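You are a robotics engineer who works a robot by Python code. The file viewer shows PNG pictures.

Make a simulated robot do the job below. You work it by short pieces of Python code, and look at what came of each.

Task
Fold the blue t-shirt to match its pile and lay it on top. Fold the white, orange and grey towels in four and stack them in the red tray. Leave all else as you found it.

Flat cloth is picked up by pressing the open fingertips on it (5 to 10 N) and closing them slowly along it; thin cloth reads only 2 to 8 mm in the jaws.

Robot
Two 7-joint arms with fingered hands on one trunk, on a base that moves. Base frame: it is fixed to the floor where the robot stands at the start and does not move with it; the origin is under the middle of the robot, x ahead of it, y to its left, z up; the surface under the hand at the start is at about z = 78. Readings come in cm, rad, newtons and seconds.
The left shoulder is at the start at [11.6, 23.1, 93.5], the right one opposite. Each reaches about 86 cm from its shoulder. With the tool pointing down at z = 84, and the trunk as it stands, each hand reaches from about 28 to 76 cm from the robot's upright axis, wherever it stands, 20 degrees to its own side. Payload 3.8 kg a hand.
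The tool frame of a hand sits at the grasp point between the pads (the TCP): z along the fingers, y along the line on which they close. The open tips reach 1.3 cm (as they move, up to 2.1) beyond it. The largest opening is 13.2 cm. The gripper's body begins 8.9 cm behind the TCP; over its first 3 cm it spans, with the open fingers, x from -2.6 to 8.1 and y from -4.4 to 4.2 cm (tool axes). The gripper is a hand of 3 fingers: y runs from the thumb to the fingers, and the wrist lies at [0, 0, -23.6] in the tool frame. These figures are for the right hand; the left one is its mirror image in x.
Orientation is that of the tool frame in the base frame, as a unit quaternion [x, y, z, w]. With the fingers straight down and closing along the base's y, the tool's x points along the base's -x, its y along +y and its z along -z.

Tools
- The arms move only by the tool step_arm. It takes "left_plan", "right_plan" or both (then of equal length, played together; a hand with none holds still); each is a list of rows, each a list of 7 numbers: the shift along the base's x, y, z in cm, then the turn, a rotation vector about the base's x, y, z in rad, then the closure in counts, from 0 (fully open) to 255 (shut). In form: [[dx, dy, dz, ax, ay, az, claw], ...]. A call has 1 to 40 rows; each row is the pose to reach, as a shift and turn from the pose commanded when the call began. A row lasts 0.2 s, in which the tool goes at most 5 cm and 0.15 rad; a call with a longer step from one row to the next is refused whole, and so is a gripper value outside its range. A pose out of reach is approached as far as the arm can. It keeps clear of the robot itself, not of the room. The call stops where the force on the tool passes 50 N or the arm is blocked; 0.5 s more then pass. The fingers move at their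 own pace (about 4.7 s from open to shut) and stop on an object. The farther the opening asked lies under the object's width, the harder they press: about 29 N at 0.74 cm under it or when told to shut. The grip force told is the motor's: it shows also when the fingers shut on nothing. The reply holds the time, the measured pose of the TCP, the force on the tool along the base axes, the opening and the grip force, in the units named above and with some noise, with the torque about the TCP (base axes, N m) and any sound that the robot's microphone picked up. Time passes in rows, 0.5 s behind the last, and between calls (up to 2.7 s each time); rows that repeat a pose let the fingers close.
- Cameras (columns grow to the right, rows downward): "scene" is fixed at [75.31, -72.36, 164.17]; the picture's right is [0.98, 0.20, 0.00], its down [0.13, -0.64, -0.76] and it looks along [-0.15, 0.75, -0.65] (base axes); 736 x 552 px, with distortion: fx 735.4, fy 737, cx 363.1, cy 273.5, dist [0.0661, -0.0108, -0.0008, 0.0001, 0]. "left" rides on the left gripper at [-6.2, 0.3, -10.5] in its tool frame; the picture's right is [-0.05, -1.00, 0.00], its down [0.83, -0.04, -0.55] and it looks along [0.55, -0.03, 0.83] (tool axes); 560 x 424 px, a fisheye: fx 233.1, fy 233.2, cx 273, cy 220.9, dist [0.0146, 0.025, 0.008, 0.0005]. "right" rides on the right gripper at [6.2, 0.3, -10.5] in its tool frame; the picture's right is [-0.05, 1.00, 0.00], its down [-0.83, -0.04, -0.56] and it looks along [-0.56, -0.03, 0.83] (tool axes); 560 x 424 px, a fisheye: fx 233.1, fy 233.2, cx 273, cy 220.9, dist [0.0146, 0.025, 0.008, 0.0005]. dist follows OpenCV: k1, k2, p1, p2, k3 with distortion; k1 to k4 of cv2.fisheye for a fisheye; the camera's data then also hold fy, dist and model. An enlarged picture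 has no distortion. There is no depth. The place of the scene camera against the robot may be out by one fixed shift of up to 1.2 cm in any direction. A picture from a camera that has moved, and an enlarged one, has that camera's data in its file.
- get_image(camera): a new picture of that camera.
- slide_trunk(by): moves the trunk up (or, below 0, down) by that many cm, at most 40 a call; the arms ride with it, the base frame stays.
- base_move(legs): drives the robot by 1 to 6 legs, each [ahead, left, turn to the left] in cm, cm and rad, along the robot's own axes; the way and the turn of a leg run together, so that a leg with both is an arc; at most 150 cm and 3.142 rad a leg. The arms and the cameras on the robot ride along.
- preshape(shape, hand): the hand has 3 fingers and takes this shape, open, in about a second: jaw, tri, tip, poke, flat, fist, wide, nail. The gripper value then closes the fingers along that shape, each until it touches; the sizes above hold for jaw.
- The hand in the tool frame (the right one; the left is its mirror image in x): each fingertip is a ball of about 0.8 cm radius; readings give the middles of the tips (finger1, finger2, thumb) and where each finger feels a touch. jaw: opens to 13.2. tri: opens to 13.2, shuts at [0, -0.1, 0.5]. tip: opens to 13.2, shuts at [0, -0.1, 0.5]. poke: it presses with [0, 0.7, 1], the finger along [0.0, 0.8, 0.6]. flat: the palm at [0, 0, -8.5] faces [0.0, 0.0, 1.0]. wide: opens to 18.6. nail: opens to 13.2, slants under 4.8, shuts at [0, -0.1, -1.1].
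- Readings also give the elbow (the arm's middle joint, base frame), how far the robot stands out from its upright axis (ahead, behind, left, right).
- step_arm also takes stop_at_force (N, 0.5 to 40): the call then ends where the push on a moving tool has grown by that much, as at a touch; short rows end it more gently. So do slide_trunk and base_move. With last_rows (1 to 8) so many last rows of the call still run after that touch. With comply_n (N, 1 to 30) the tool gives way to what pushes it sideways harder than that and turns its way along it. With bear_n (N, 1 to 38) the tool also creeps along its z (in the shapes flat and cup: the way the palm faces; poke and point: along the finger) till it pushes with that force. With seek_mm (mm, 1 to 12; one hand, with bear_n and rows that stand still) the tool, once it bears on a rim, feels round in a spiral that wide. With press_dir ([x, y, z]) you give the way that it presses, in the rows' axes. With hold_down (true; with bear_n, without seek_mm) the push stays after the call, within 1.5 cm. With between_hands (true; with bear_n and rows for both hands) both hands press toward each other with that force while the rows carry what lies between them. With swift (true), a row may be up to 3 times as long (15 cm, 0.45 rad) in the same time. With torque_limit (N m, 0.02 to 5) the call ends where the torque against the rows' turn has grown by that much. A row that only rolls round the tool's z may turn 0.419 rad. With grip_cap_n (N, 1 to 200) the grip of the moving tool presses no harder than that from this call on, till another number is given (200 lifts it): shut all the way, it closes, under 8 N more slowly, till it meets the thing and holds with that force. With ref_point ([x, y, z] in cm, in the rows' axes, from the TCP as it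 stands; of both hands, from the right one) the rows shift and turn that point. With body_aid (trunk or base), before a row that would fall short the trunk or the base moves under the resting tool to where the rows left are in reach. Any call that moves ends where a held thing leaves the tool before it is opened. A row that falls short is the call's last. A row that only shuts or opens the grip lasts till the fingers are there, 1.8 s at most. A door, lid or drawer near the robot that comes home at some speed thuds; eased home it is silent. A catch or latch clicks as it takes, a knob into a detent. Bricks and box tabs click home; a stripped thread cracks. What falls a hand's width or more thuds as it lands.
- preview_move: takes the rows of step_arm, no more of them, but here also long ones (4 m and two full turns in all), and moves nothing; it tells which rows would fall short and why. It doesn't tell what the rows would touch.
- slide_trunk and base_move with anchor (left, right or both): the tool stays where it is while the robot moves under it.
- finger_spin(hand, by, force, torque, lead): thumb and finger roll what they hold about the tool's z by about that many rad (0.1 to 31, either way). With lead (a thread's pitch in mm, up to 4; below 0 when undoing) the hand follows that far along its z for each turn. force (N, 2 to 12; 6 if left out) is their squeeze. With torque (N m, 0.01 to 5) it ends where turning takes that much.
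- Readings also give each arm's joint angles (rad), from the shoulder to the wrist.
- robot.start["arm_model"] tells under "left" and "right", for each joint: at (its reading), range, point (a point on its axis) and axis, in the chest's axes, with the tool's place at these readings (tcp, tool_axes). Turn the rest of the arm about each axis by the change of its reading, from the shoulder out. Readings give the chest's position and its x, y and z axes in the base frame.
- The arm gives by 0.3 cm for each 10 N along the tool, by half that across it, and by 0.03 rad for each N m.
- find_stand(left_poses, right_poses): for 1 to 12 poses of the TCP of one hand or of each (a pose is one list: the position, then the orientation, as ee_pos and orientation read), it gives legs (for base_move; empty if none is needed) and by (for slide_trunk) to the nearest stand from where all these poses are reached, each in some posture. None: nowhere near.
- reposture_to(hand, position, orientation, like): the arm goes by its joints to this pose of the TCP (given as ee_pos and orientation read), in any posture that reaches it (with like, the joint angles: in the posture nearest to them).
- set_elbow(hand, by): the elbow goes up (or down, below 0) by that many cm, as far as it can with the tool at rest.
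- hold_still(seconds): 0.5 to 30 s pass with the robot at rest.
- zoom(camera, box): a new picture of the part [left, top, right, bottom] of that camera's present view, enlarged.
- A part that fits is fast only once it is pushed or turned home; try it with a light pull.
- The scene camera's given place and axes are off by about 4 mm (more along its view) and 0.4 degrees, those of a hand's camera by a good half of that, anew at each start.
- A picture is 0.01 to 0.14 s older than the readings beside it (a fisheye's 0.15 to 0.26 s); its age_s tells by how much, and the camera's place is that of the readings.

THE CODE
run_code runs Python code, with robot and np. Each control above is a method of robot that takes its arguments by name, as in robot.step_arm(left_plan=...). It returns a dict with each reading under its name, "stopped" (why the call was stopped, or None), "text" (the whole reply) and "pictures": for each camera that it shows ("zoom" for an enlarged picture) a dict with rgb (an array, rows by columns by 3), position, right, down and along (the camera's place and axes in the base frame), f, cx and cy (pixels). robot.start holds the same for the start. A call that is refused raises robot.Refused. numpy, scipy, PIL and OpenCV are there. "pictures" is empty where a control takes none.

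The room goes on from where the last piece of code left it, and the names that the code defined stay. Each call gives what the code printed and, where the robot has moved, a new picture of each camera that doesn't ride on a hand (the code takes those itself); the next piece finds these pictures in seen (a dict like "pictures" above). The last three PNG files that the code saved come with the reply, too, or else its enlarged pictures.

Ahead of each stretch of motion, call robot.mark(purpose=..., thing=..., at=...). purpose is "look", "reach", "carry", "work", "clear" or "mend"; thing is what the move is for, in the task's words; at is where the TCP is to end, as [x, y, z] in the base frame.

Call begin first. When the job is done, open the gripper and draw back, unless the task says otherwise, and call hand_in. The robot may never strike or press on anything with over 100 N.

Request:
begin()

```text
The code runs in /workdir/runs/start0.
clock: 0.0
left_ee_pos: [42.76, 9.95, 98.63]
left_orientation: [0.001, 1.0, 0.002, 0.001]
left_wrist_force: [0.0, 0.0, 0.0]
left_wrist_torque: [0.0, 0.0, 0.0]
left_opening: 13.2
left_gripper_force: 0.1
left_shape: jaw
left_fingertips: [[-1.23, 7.33, 0.45], [1.24, 7.4, 0.54], [-0.03, -7.52, 0.45]]
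left_joint angles: [2.794, 1.107, -1.325, 1.745, -0.916, 1.881, -0.206]
left_elbow: [34.9, 36.61, 111.51]
right_ee_pos: [36.71, -30.59, 98.43]
right_orientation: [0.001, 1.0, 0.001, -0.002]
right_wrist_force: [0.0, 0.0, 0.0]
right_wrist_torque: [0.0, 0.0, 0.0]
right_opening: 13.2
right_gripper_force: 0.2
right_shape: jaw
right_fingertips: [[1.2, 7.39, 0.46], [-1.22, 7.46, 0.46], [0.05, -7.43, 0.42]]
right_joint angles: [0.944, 2.402, 0.257, 1.874, -0.656, 1.778, 2.227]
right_elbow: [12.89, -46.59, 113.69]
trunk travel left (down, up): [-21.5, 26.7]
robot x, y, heading: [0.32, 0.33, -0.0]
stands out: [52.0, 30.0, 43.0, 54.0]
chest position: [7.13, 0.01, 92.16]
chest axes: [[0.7954, 0.0, -0.6061], [0.0, 1.0, 0.0], [0.6061, 0.0, 0.7954]]
at 0 s; pictures: scene
```

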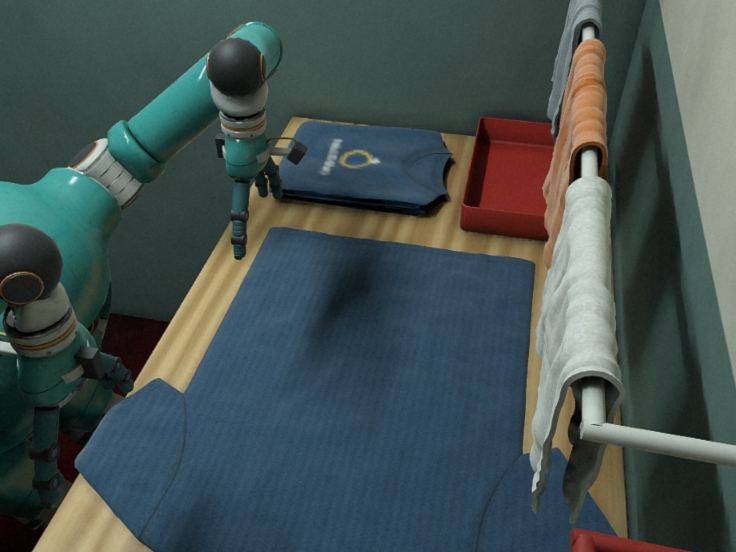

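```python
from PIL import Image
import cv2, json
print(robot.start.keys())
print(robot.start["arm_model"])
def save(p,name):
    Image.fromarray(p['rgb']).save(name)
P={}
for c in ['scene','left','right']:
    r=robot.get_image(camera=c)
    p=r['pictures'][c]; P[c]=p
    print(c,{k:v for k,v in p.items() if k!='rgb'})
    im=Image.fromarray(p['rgb']); im=im.resize((im.width*2,im.height*2),Image.LANCZOS); im.save(c+'.png')
```

```text
dict_keys(['stopped', 'text', 'clock', 'left_ee_pos', 'left_orientation', 'left_wrist_force', 'left_wrist_torque', 'left_opening', 'left_gripper_force', 'left_shape', 'left_fingertips', 'left_joint angles', 'left_elbow', 'right_ee_pos', 'right_orientation', 'right_wrist_force', 'right_wrist_torque', 'right_opening', 'right_gripper_force', 'right_shape', 'right_fingertips', 'right_joint angles', 'right_elbow', 'trunk travel left (down, up)', 'robot x, y, heading', 'stands out', 'chest position', 'chest axes', 'pictures', 'arm_model'])
{'left': {'at': [2.79375, 1.10741, -1.32418, 1.7462, -0.91577, 1.88181, -0.20543], 'range': [[-1.15192, 2.96706], [-0.40143, 2.56563], [-2.56563, 2.56563], [0.03491, 2.51327], [-2.86234, 2.86234], [-2.00713, 2.00713], [-3.00197, 3.00197]], 'point': [[2.0, 17.39, 0.0], [2.7, 23.12, 3.78], [4.98, 27.94, 11.85], [10.32, 36.64, 32.19], [10.71, 28.76, 38.29], [10.06, 9.86, 45.52], [13.41, 9.88, 41.15]], 'axis': [[0.0, -0.9553, -0.2955], [-0.9401, -0.1007, 0.3257], [-0.2357, -0.4982, -0.8344], [0.9718, -0.1125, -0.2073], [0.0319, 0.9335, -0.3572], [0.7773, 0.2015, 0.5959], [-0.6079, -0.0032, 0.794]], 'slides': [False, False, False, False, False, False, False], 'tcp': [24.43, 9.94, 26.75], 'tool_axes': [[-0.794, 0.0026, -0.6079], [0.0001, 1.0, 0.0041], [0.6079, 0.0032, -0.794]]}, 'right': {'at': [0.94475, 2.40192, 0.25691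, 1.87448, -0.65555, 1.77779, 2.22652], 'range': [[-1.15192, 2.96706], [-0.40143, 2.56563], [-2.56563, 2.56563], [0.03491, 2.51327], [-2.86234, 2.86234], [-2.00713, 2.00713], [-3.00197, 3.00197]], 'point': [[2.0, -17.39, 0.0], [3.65, -24.04, 0.81], [-0.32, -31.16, 6.01], [-8.43, -46.61, 20.63], [-4.54, -42.68, 28.92], [5.46, -30.65, 41.76], [8.79, -30.63, 37.38]], 'axis': [[0.0, -0.9553, 0.2955], [-0.586, -0.2395, -0.7741], [-0.4104, -0.7361, 0.5383], [-0.8247, 0.5515, 0.1254], [0.4941, 0.5946, 0.6343], [-0.4859, 0.7938, -0.3657], [0.604, 0.0025, -0.797]], 'slides': [False, False, False, False, False, False, False], 'tcp': [19.74, -30.59, 22.92], 'tool_axes': [[-0.797, 0.002, -0.604], [0.0001, 1.0, 0.0032], [0.604, 0.0025, -0.797]]}}
scene {'position': array([ 75.31, -72.36, 164.17]), 'right': array([0.9805, 0.1967, 0.    ]), 'down': array([ 0.1278, -0.6367, -0.7604]), 'along': array([-0.1496,  0.7456, -0.6494]), 'f': 735.4, 'cx': 363.1, 'cy': 273.5, 'fy': 737.0, 'dist': array([ 0.0661, -0.0108, -0.0008,  0.0001,  0.    ]), 'model': 'radial', 'age_s': 0.05}
left {'position': array([ 48.92,  10.18, 109.14]), 'right': array([ 0.0495, -0.9988, -0.0029]), 'down': array([-0.8317, -0.0427,  0.5535]), 'along': array([-0.553 , -0.025 , -0.8328]), 'f': 233.1, 'cx': 273.0, 'cy': 220.9, 'fy': 233.2, 'dist': array([0.0146, 0.025 , 0.008 , 0.0005]), 'model': 'fisheye', 'age_s': 0.222}
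right {'position': array([ 30.5 , -30.31, 108.95]), 'right': array([0.0539, 0.9985, 0.002 ]), 'down': array([ 0.8322, -0.0461,  0.5524]), 'along': array([ 0.5517, -0.0282, -0.8335]), 'f': 233.1, 'cx': 273.0, 'cy': 220.9, 'fy': 233.2, 'dist': array([0.0146, 0.025 , 0.008 , 0.0005]), 'model': 'fisheye', 'age_s': 0.222}
at 0 s; pictures: scene.png, left.png, right.png
```

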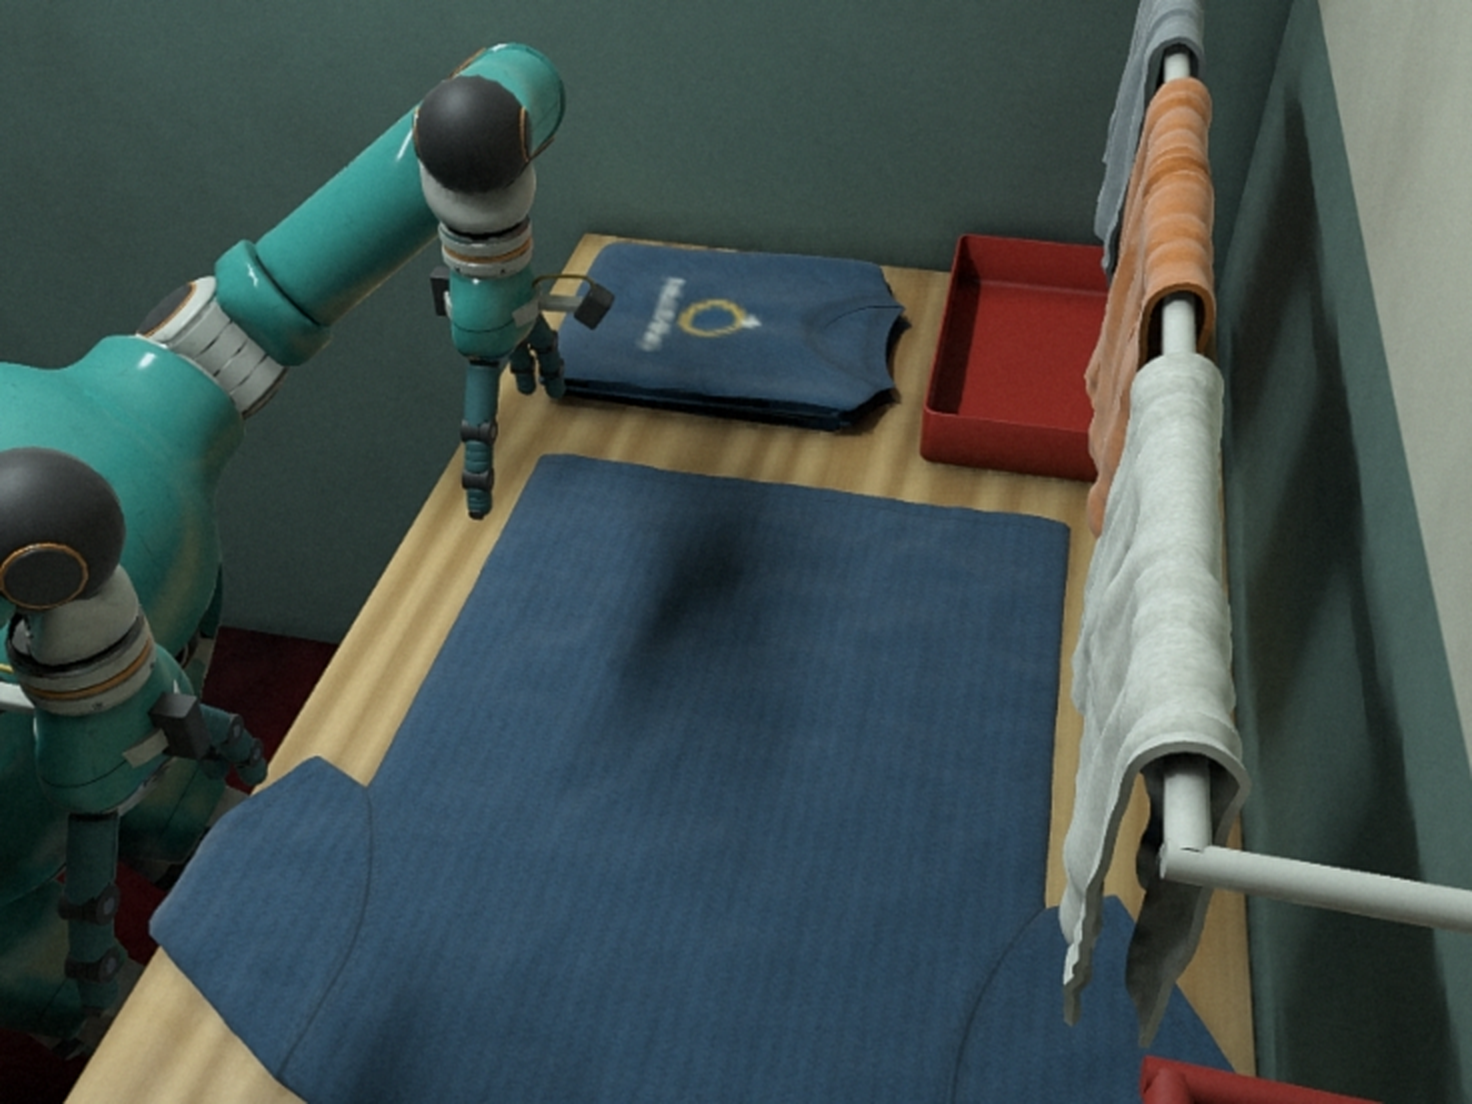

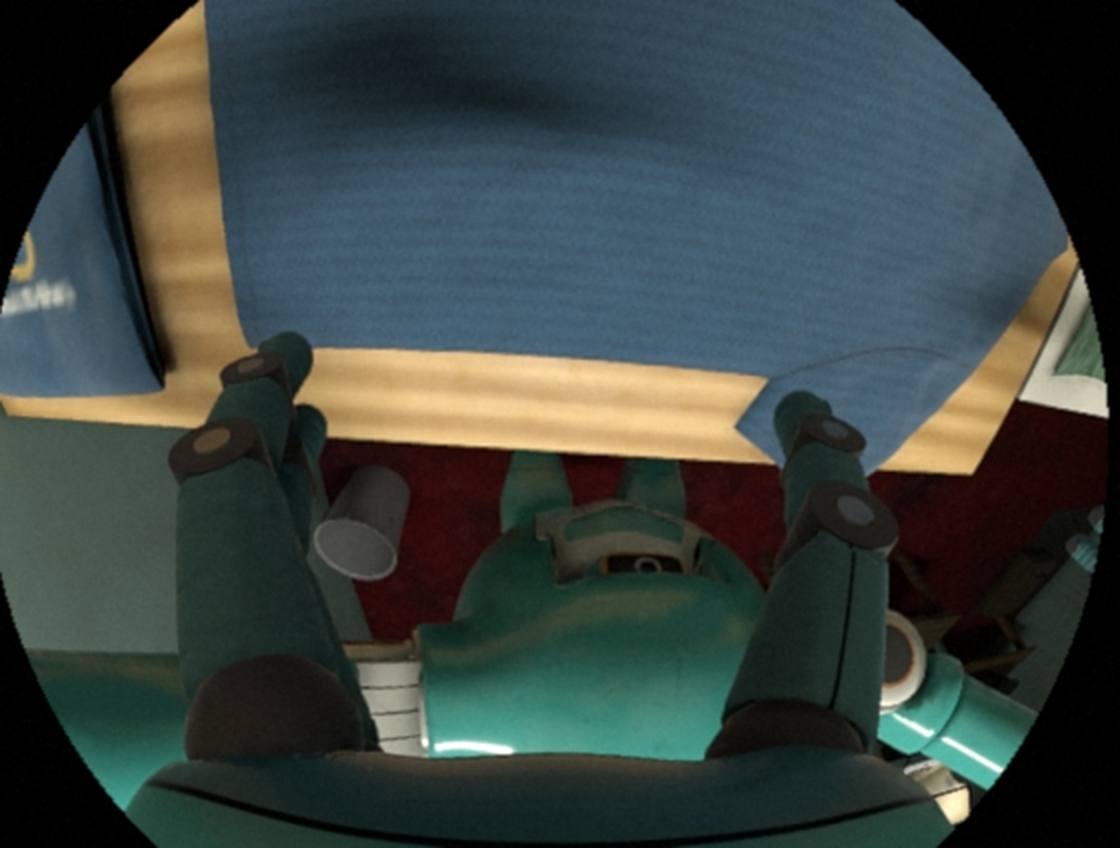

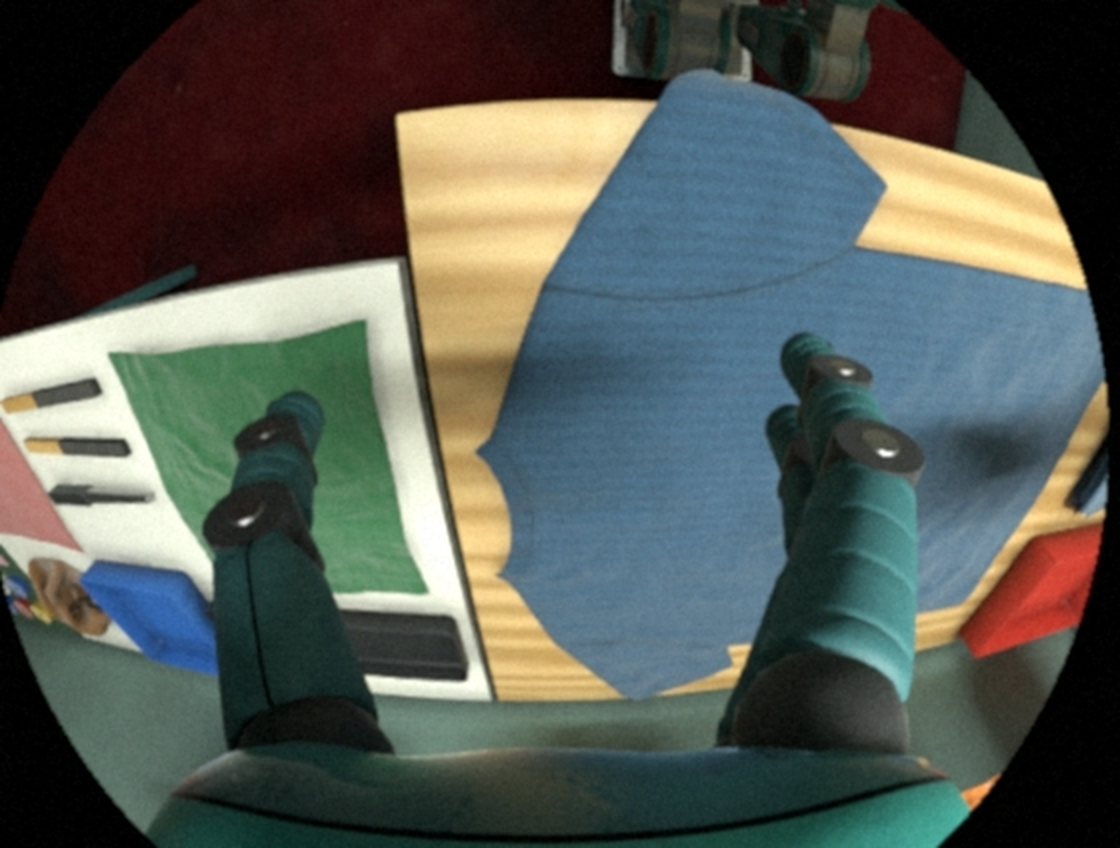

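```python
from scipy.spatial.transform import Rotation as Rot
from PIL import ImageDraw
def proj(p,X):
    X=np.atleast_2d(np.array(X,float))
    d=X-p['position']
    x=d@p['right']; y=d@p['down']; z=d@p['along']
    fy=p.get('fy',p['f']); model=p.get('model',None); k=p.get('dist',None)
    if model=='fisheye':
        r=np.hypot(x,y); th=np.arctan2(r,z)
        td=th*(1+k[0]*th**2+k[1]*th**4+k[2]*th**6+k[3]*th**8)
        s=td/np.maximum(r,1e-9)
        u=p['f']*x*s+p['cx']; v=fy*y*s+p['cy']
        bad=th>1.35
    else:
        zz=np.maximum(z,1e-6); a=x/zz; b=y/zz
        if k is not None and model is not None:
            r2=a*a+b*b; rad=1+k[0]*r2+k[1]*r2**2+k[4]*r2**3
            a2=a*rad+2*k[2]*a*b+k[3]*(r2+2*a*a); b2=b*rad+k[2]*(r2+2*b*b)+2*k[3]*a*b
            bad=(z<=0)|(r2>1.5); a,b=a2,b2
        else: bad=z<=0
        u=p['f']*a+p['cx']; v=fy*b+p['cy']
    u=np.where(bad,-1e4,u); v=np.where(bad,-1e4,v)
    return np.stack([u,v],1)
def ray(p,uv):
    u,v=uv; fy=p.get('fy',p['f']); model=p.get('model',None); k=p.get('dist',None)
    K=np.array([[p['f'],0,p['cx']],[0,fy,p['cy']],[0,0,1.]])
    if model=='fisheye':
        a=(u-p['cx'])/p['f']; b=(v-p['cy'])/fy; td=np.hypot(a,b); th=td
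        for _ in range(30):
            f=th*(1+k[0]*th**2+k[1]*th**4+k[2]*th**6+k[3]*th**8)-td
            df=1+3*k[0]*th**2+5*k[1]*th**4+7*k[2]*th**6+9*k[3]*th**8
            th-=f/df
        s=np.sin(th)/max(td,1e-9); d=np.array([a*s,b*s,np.cos(th)])
    elif model is not None and k is not None:
        a,b=cv2.undistortPoints(np.array([[[u,v]]],float),K,np.array(k))[0,0]; d=np.array([a,b,1])
    else: d=np.array([(u-p['cx'])/p['f'],(v-p['cy'])/fy,1])
    w=d[0]*p['right']+d[1]*p['down']+d[2]*p['along']
    return w/np.linalg.norm(w)
def hit(p,uv,z=78.):
    w=ray(p,uv); t=(z-p['position'][2])/w[2]; return p['position']+t*w
def hitx(p,uv,x):
    w=ray(p,uv); t=(x-p['position'][0])/w[0]; return p['position']+t*w
def tri(obs):
    A=np.zeros((3,3)); b=np.zeros(3)
    for p,uv in obs:
        w=ray(p,uv); M=np.eye(3)-np.outer(w,w); A+=M; b+=M@p['position']
    X=np.linalg.solve(A,b)
    res=[np.linalg.norm(np.cross(X-p['position'],ray(p,uv))) for p,uv in obs]
    return X,res
def ortho(p,name=None,z=78.,xr=(15,105),yr=(-60,75),s=10,grid=10,gain=1.0):
    # up = +x, left = +y
    xs=np.arange(xr[1],xr[0],-1/s); ys=np.arange(yr[1],yr[0],-1/s)
    Y,X=np.meshgrid(ys,xs)
    uv=proj(p,np.stack([X.ravel(),Y.ravel(),np.full(X.size,z)],1)).astype(np.float32)
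    im=cv2.remap(p['rgb'],uv[:,0].reshape(X.shape),uv[:,1].reshape(X.shape),cv2.INTER_CUBIC)
    im=np.clip(im.astype(float)*gain,0,255).astype(np.uint8)
    I=Image.fromarray(im); D=ImageDraw.Draw(I,'RGBA')
    if grid:
        for x in range(int(np.ceil(xr[0]/grid)*grid),int(xr[1])+1,grid):
            v=(xr[1]-x)*s; D.line([(0,v),(I.width,v)],fill=(255,255,255,70)); D.text((2,v+1),f'x{x}',fill=(255,255,0,255))
        for y in range(int(np.ceil(yr[0]/grid)*grid),int(yr[1])+1,grid):
            u=(yr[1]-y)*s; D.line([(u,0),(u,I.height)],fill=(255,255,255,70)); D.text((u+2,2),f'y{y}',fill=(255,255,0,255))
    if name: I.save(name)
    return I
for c in P: ortho(P[c],'o_'+c+'.png')
```

```text
at 0 s; pictures: o_scene.png, o_left.png, o_right.png
```

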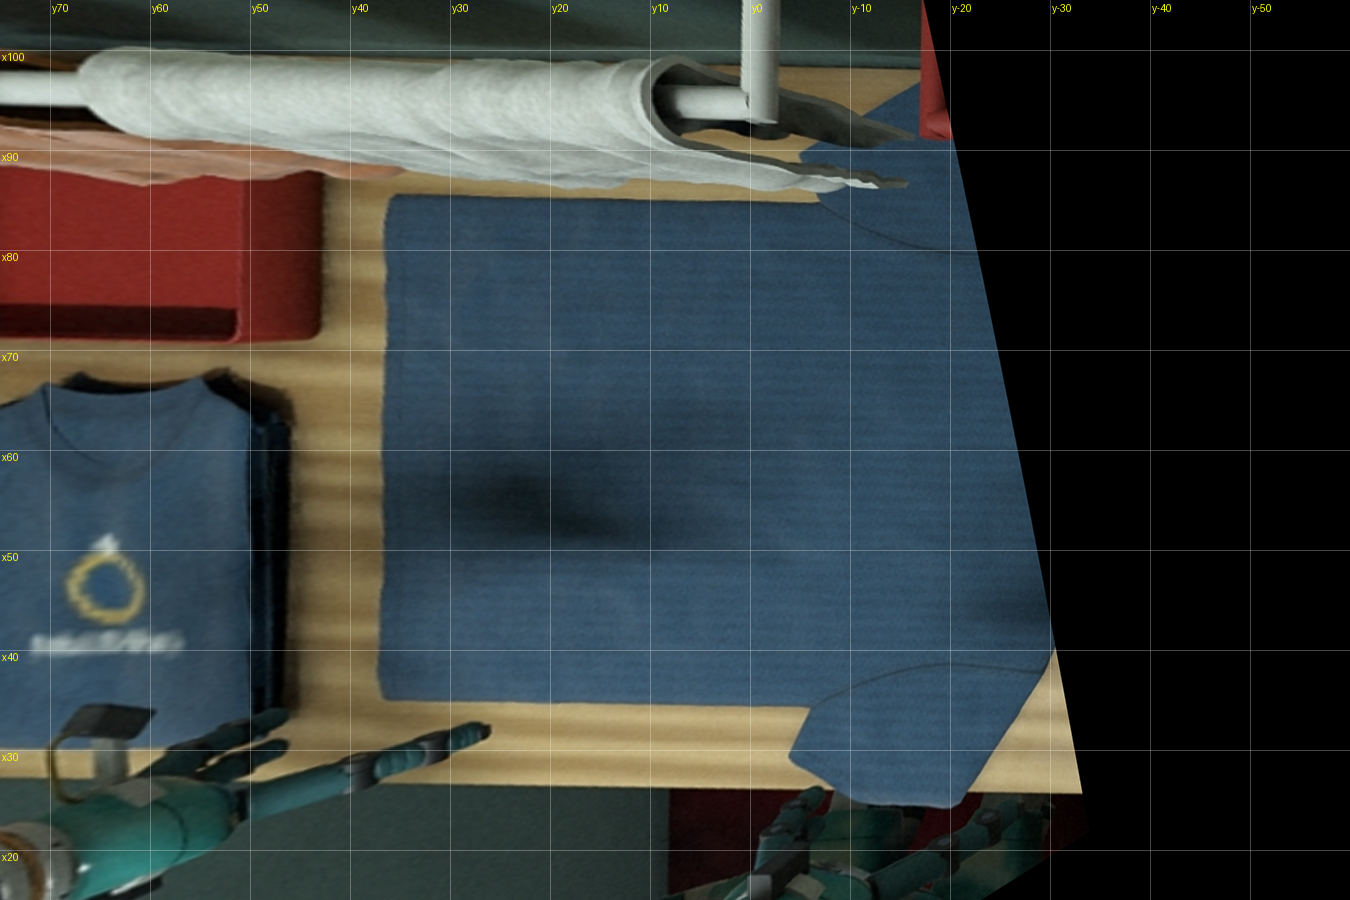

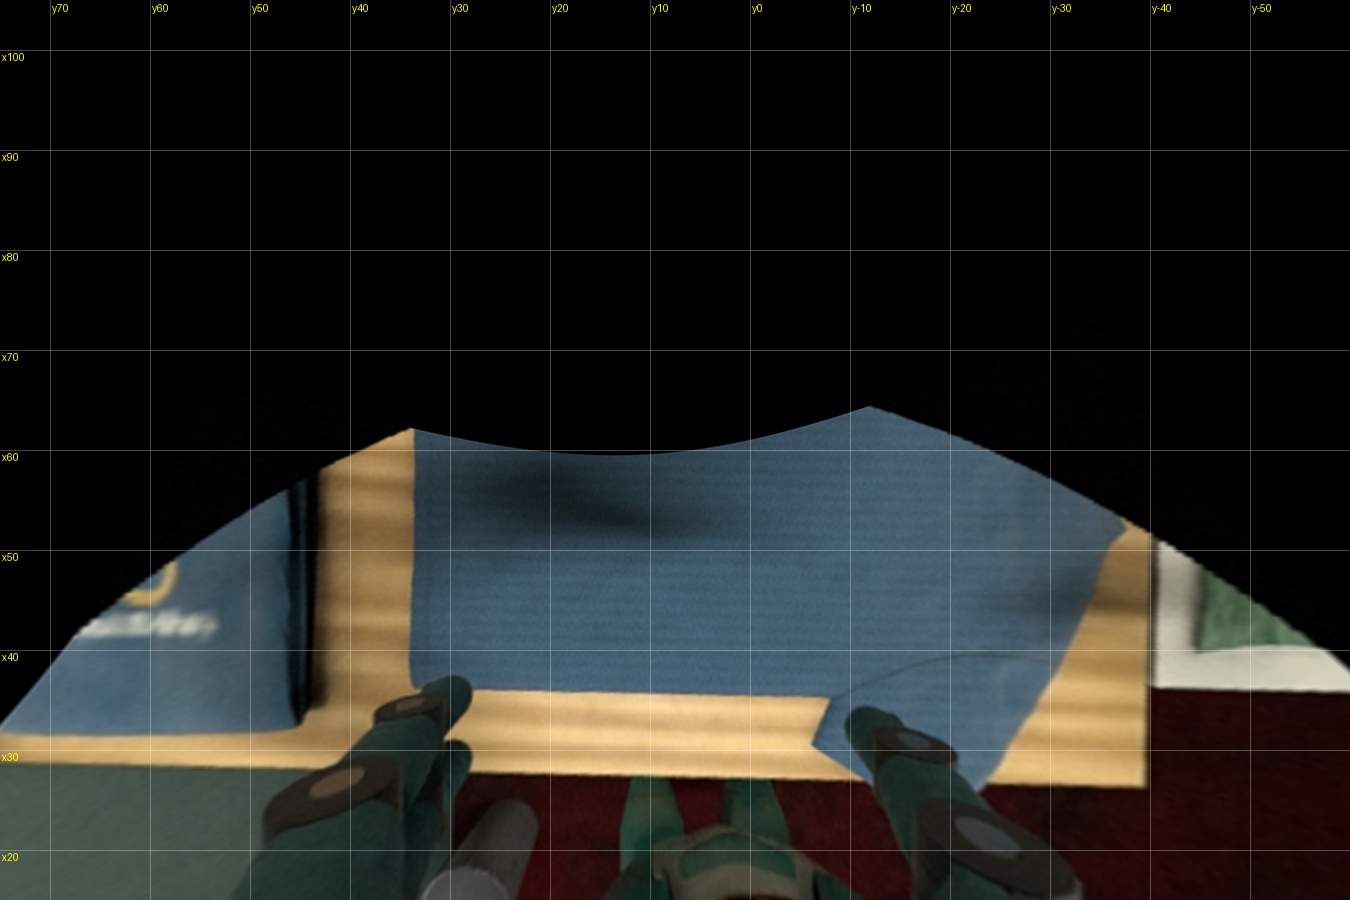

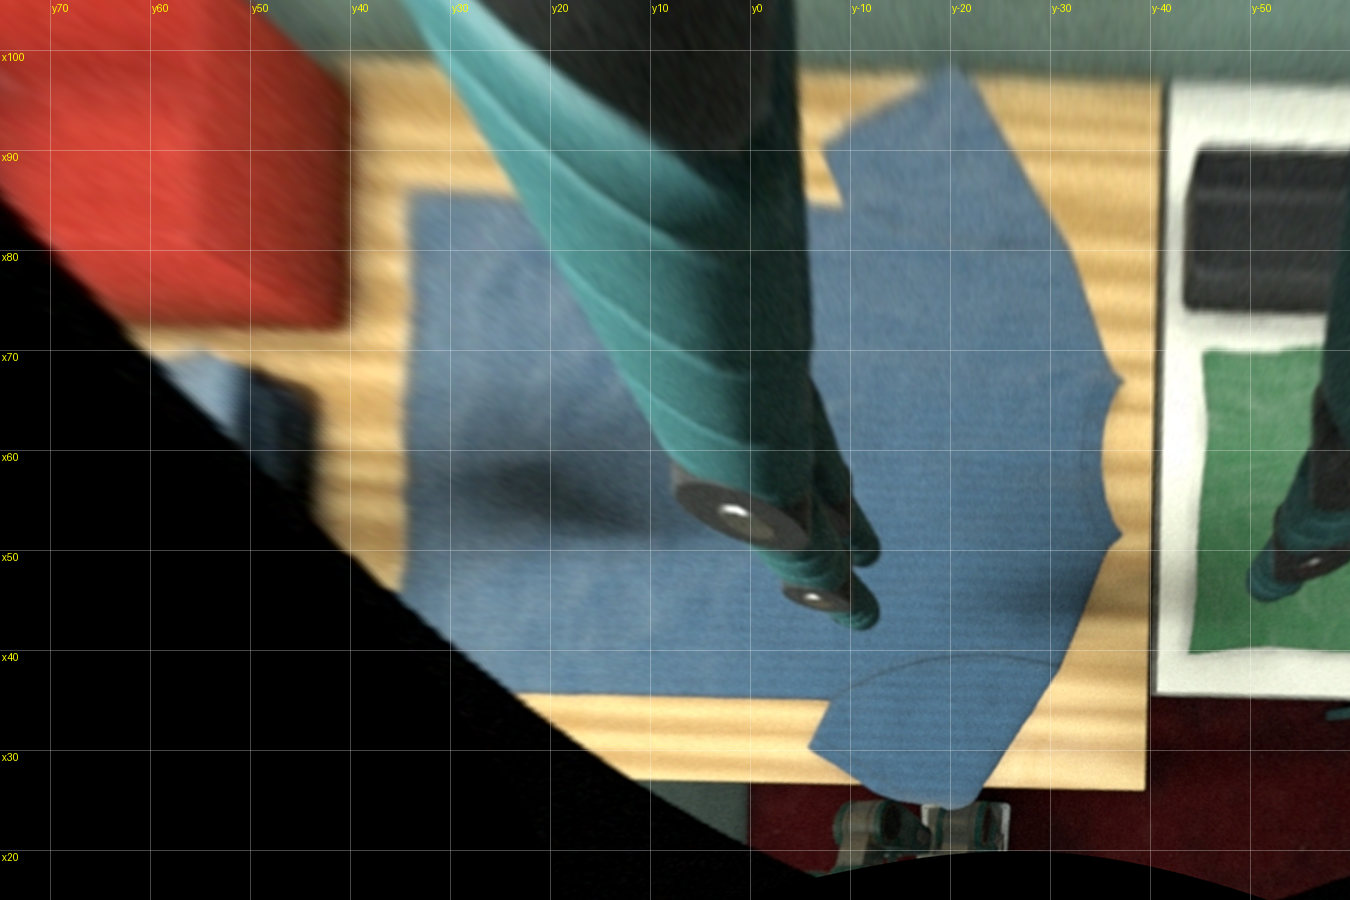

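```python
Z={}
for n,b in [('pile',[265,90,475,247]),('tow',[480,0,736,300]),('tow2',[480,250,736,552])]:
    r=robot.zoom(camera='scene',box=b); p=r['pictures']['zoom']; Z[n]=p
    print({k:v for k,v in p.items() if k!='rgb'},p['rgb'].shape)
    im=Image.fromarray(p['rgb']); im=im.resize((im.width*2,im.height*2),Image.LANCZOS); im.save(n+'.png')
```

```text
{'position': array([ 75.31, -72.36, 164.17]), 'right': array([0.9805, 0.1967, 0.    ]), 'down': array([ 0.1278, -0.6367, -0.7604]), 'along': array([-0.1496,  0.7456, -0.6494]), 'f': 2581.5, 'cx': 343.9, 'cy': 641.3, 'age_s': 0.05} (550, 736, 3)
{'position': array([ 75.31, -72.36, 164.17]), 'right': array([0.9805, 0.1967, 0.    ]), 'down': array([ 0.1278, -0.6367, -0.7604]), 'along': array([-0.1496,  0.7456, -0.6494]), 'f': 1366.2, 'cx': 44.3, 'cy': 501.3, 'age_s': 0.05} (550, 736, 3)
{'position': array([ 75.31, -72.36, 164.17]), 'right': array([0.9805, 0.1967, 0.    ]), 'down': array([ 0.1278, -0.6367, -0.7604]), 'along': array([-0.1496,  0.7456, -0.6494]), 'f': 1355.5, 'cx': 49.7, 'cy': 43.0, 'age_s': 0.05} (550, 736, 3)
at 0 s; pictures: pile.png, tow.png, tow2.png
```

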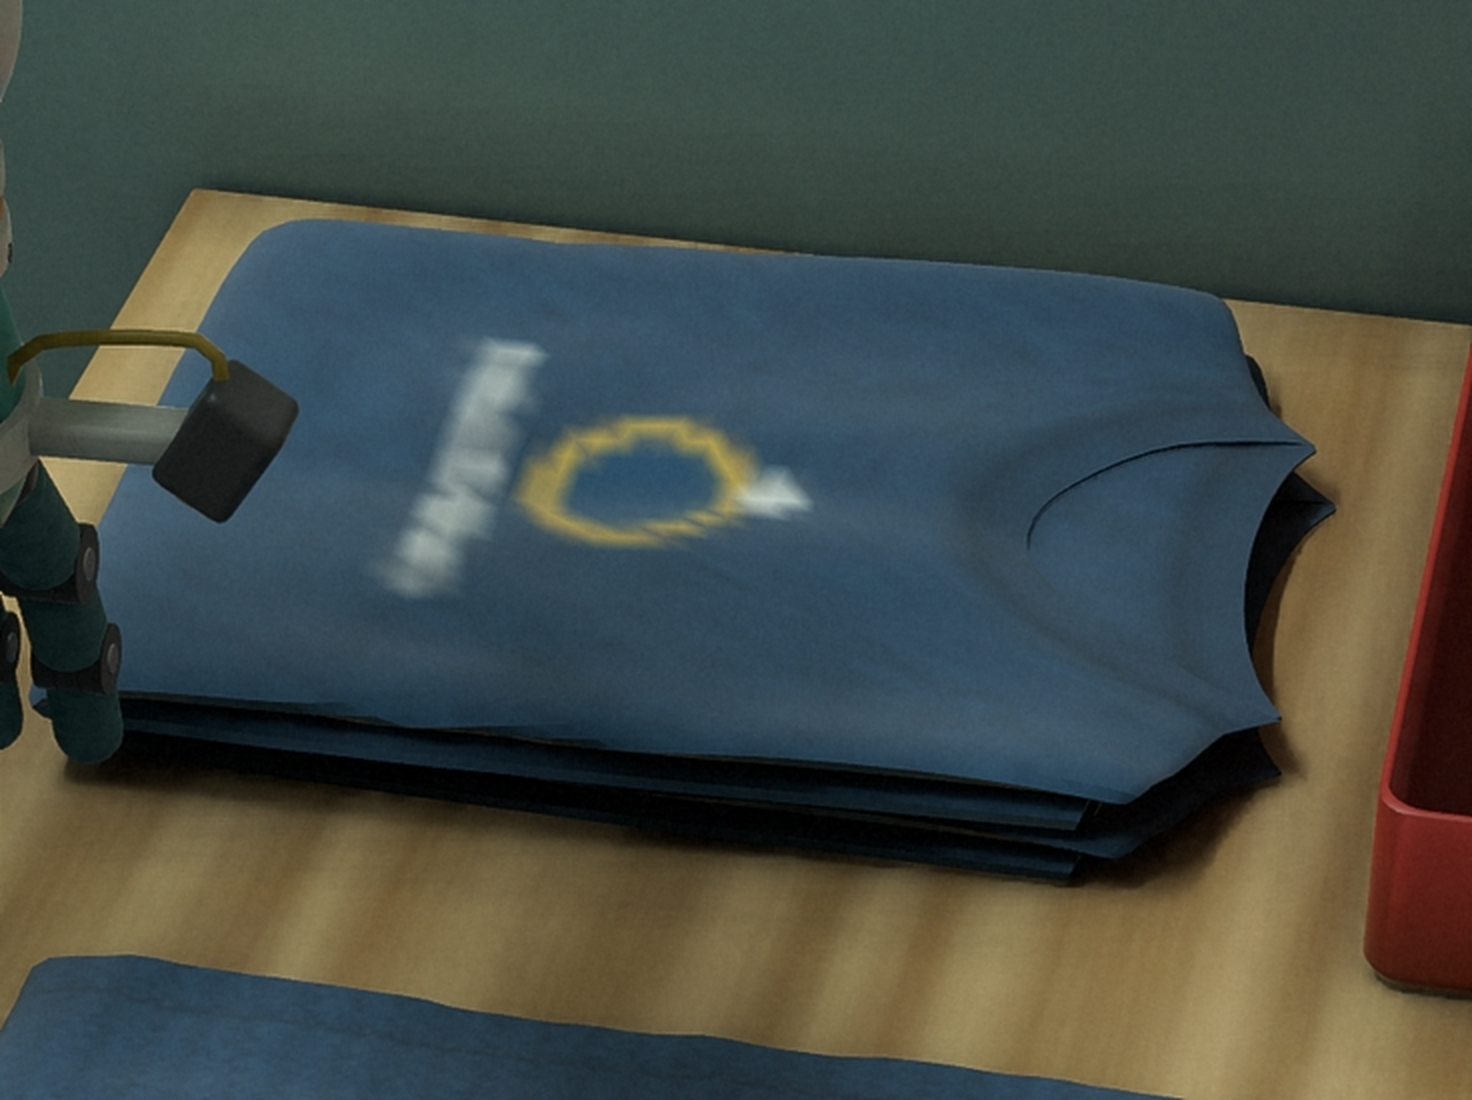

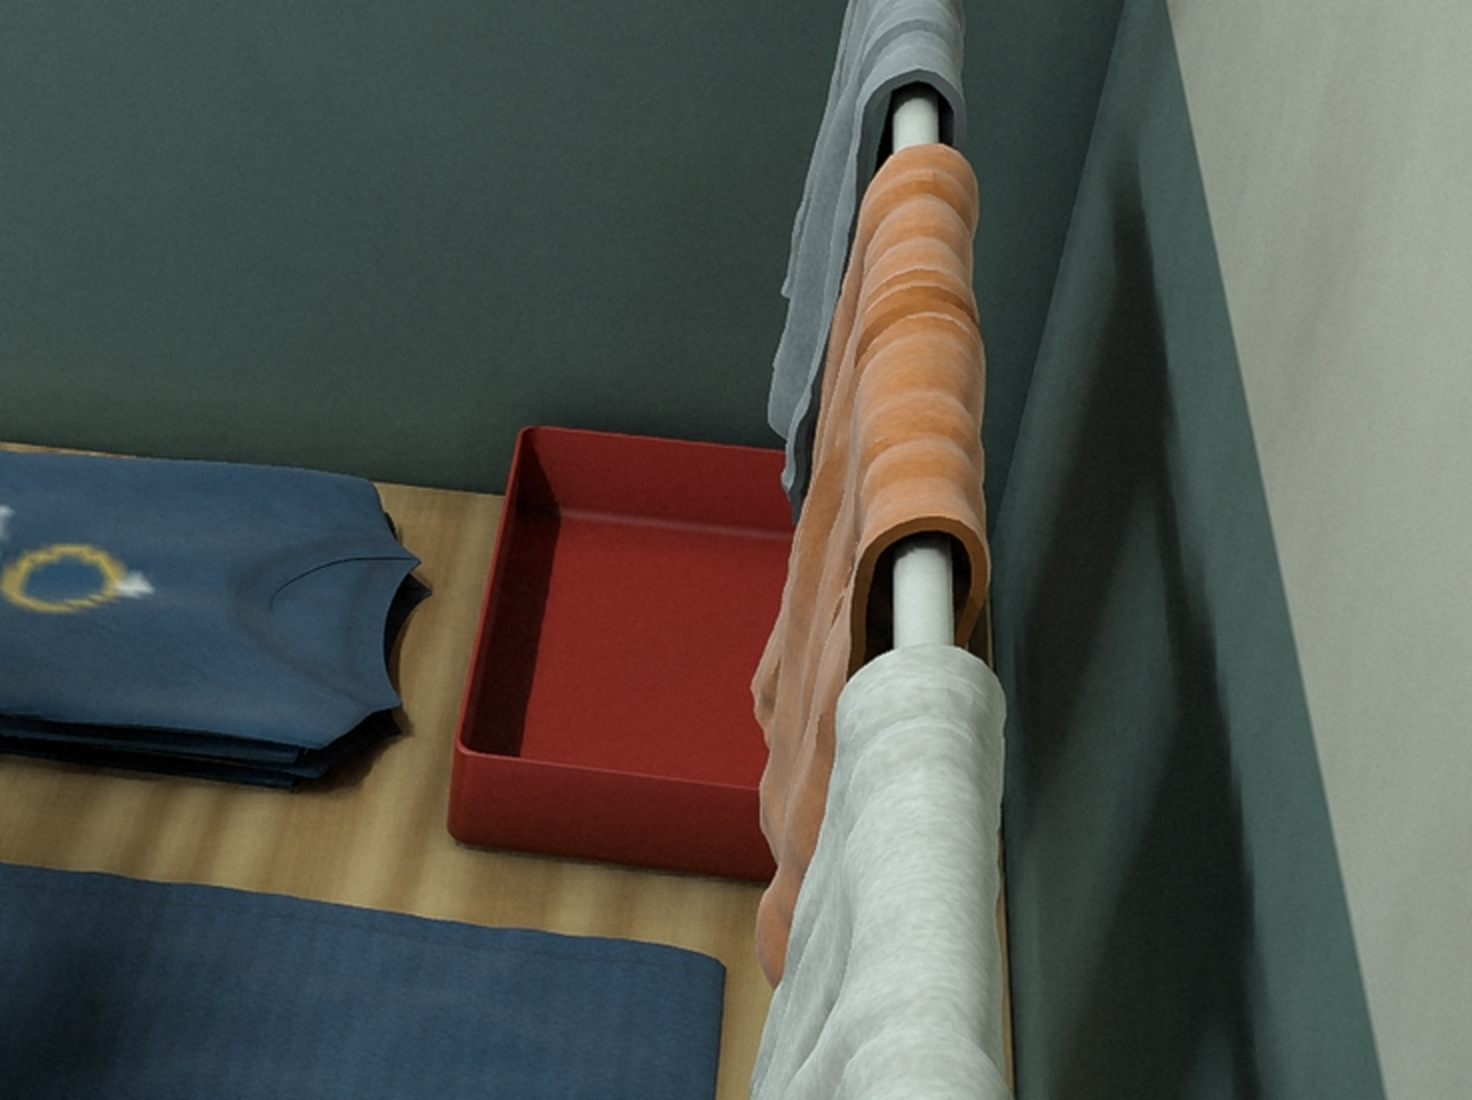

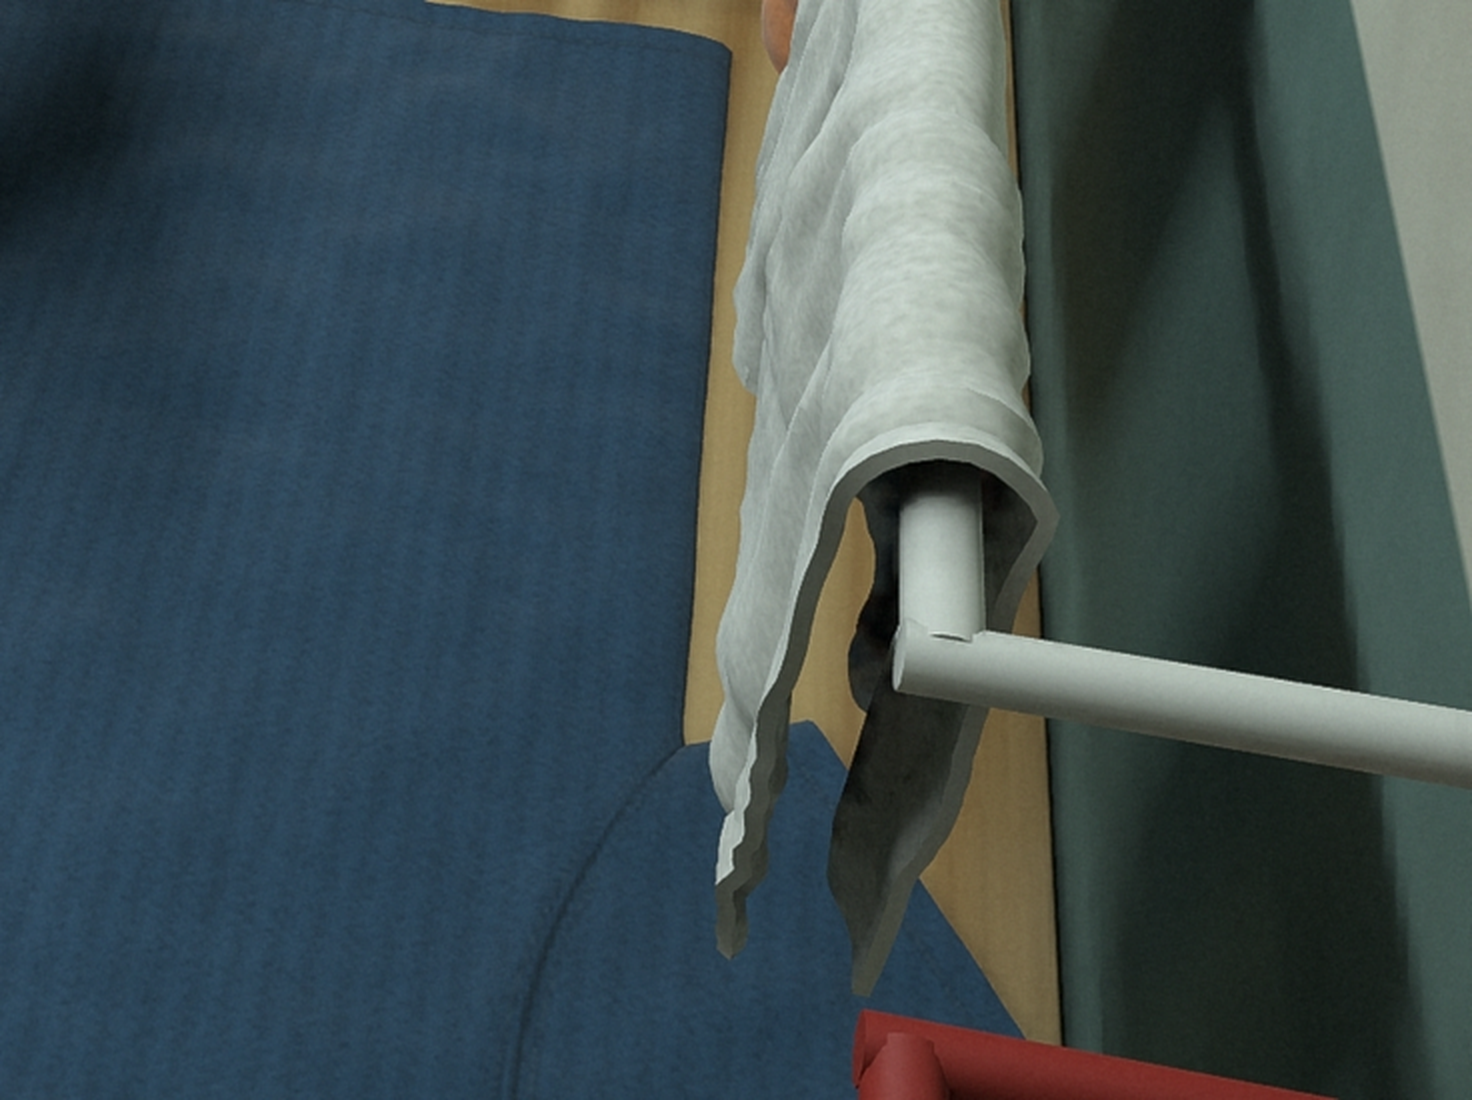

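```python
h=lambda u,v:((u+0.5)/2-0.5,(v+0.5)/2-0.5)
np.set_printoptions(precision=2,suppress=True)
print(tri([(P['left'],h(974,473)),(P['right'],h(396,115))]))
print(tri([(P['left'],h(736,427)),(P['right'],h(886,186))]))
print(tri([(P['left'],h(768,378)),(P['right'],h(857,246))]))
print(tri([(P['left'],h(736,427)),(P['scene'],h(320,757))]))
print(tri([(P['left'],h(247,346)),(P['scene'],h(540,456))]))
# fingertips in scene
S=robot.start
for s in ['left','right']:
    R=Rot.from_quat(S[s+'_orientation']).as_matrix()
    T=np.array(S[s+'_fingertips'])@R.T+np.array(S[s+'_ee_pos'])
    print(s,T,proj(P['scene'],T)*2+0.5, proj(P[s],T)*2+0.5)
r=robot.zoom(camera='scene',box=[200,150,320,270]); Z['f']=r['pictures']['zoom']; p=Z['f']
I=Image.fromarray(p['rgb']); D=ImageDraw.Draw(I)
R=Rot.from_quat(S['left_orientation']).as_matrix()
T=np.array(S['left_fingertips'])@R.T+np.array(S['left_ee_pos'])
for u,v in proj(p,T): D.ellipse([u-3,v-3,u+3,v+3],fill='red'); print(u,v)
I.save('f.png')
```

```text
(array([ 26.37, -39.46,  78.1 ]), [np.float64(0.274683316273955), np.float64(0.2746833162739614)])
(array([30.48, -6.15, 78.24]), [np.float64(0.21490066670326993), np.float64(0.2149006667032665)])
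(array([35.12, -7.82, 78.09]), [np.float64(0.1548230914626702), np.float64(0.15482309146268355)])
(array([31.09, -5.48, 79.77]), [np.float64(0.4450389966285202), np.float64(0.4450389966285277)])
(array([37.71, 30.36, 82.68]), [np.float64(0.48255186337616257), np.float64(0.4825518633761732)])
left [[44.01 17.28 98.21]
 [41.54 17.35 98.12]
 [42.78  2.43 98.15]] [[558.43 406.5 ]
 [528.2  403.29]
 [482.02 524.98]] [[285.65 361.37]
 [302.44 433.64]
 [794.98 420.92]]
right [[ 35.52 -23.2   97.99]
 [ 37.94 -23.13  97.98]
 [ 36.64 -38.02  98.  ]] [[ 217.98  789.5 ]
 [ 258.14  794.94]
 [ 100.13 1021.07]] [[807.74 364.  ]
 [792.45 435.89]
 [300.08 422.83]]
454.39698929500116 242.69423258727676
385.0168701122407 235.46156845279017
278.7374574666816 514.693915398194
at 0 s; pictures: f.png
```

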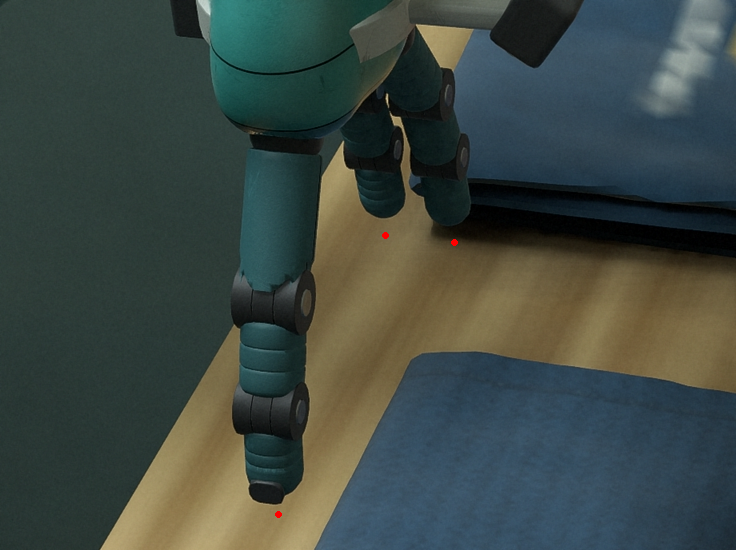

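```python
from scipy.optimize import least_squares
def adj(p,x):
    q=dict(p); R=Rot.from_rotvec(x[3:6]).as_matrix()
    q['position']=p['position']+x[:3]
    for k in ['right','down','along']: q[k]=R@p[k]
    return q
feat=[ # name, obs, dz over table
 ([('left',h(974,473)),('right',h(396,115))],0,[26.4,-39.5]),
 ([('left',h(736,427)),('right',h(886,186)),('scene',h(320,757))],0.4,[30.5,-6]),
 ([('left',h(768,378)),('right',h(857,246)),('scene',h(368,787))],0.4,[35,-8]),
 ([('left',h(247,346)),('scene',h(540,456))],0.4,[36,33]),
 ([('right',h(729,646)),('scene',h(1045,909))],0.4,[85,-8]),
]
tipsL=T.copy(); obsL=np.array([[448,205],[382,196],[274,473]])
def res(x):
    cams={'scene':adj(P['scene'],x[0:6]),'left':adj(P['left'],x[6:12]),'right':adj(P['right'],x[12:18])}
    zt=x[18]; r=[]
    r+=list(x[0:3]/0.7)+list(x[3:6]/0.005)+list(x[6:9]/0.3)+list(x[9:12]/0.006)+list(x[12:15]/0.3)+list(x[15:18]/0.006)+[(zt-78)/0.5]
    for i,(ob,dz,_) in enumerate(feat):
        X=[x[19+2*i],x[20+2*i],zt+dz]
        for c,uv in ob: r+=list((proj(cams[c],X)[0]-uv)/0.8)
    r+=list((proj(adj(Z['f'],x[0:6]),tipsL+x[6:9])-obsL).ravel()/8)
    return np.array(r)
x0=np.r_[np.zeros(18),78,np.ravel([f[2] for f in feat])]
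so=least_squares(res,x0); print(so.x[:19].round(4).tolist(),so.x[19:],so.cost)
SC=so.x[:6].copy()
def scene():
    return adj(robot.get_image(camera='scene')['pictures']['scene'],SC)
def szoom(b):
    return adj(robot.zoom(camera='scene',box=b)['pictures']['zoom'],SC)
ps=adj(P['scene'],SC)
ortho(ps,'o1.png',z=78.4,yr=(-40,85))
pz=adj(Z['pile'],SC)
ortho(pz,'o2.png',z=81,xr=(22,80),yr=(35,85),s=16,grid=5,gain=1.4)
for n,uv in dict(tab=(195,190),pilebot=(1075,885),trayb=(1368,970)).items(): print(n,hit(pz,h(*uv),78))
for z in (80,81,82): print(z,[hit(pz,h(*uv),z)[:2] for uv in [(1130,803),(1280,720),(1315,452),(1225,298),(290,222)]])
```

```text
[-0.0224, -0.5954, -0.4576, -0.0043, -0.0023, -0.0017, -0.1555, 0.0888, -0.0404, 0.0029, 0.003, 0.0011, 0.1596, 0.0206, 0.1544, 0.0014, -0.0031, 0.0007, 77.9168] [ 26.35 -39.4   30.57  -5.84  35.18  -7.67  36.08  33.83  85.    -8.82] 4.41417699605798
tab [28.7  76.62 78.  ]
pilebot [63.27 43.4  78.  ]
trayb [71.68 41.1  78.  ]
80 [array([64.52, 44.79]), array([68.17, 49.66]), array([67.64, 64.19]), array([63.85, 72.86]), array([33.39, 71.7 ])]
81 [array([64.65, 43.39]), array([68.25, 48.19]), array([67.73, 62.55]), array([63.99, 71.12]), array([33.89, 69.97])]
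82 [array([64.78, 41.98]), array([68.34, 46.73]), array([67.82, 60.91]), array([64.12, 69.38]), array([34.39, 68.24])]
at 0 s; pictures: o1.png, o2.png
```

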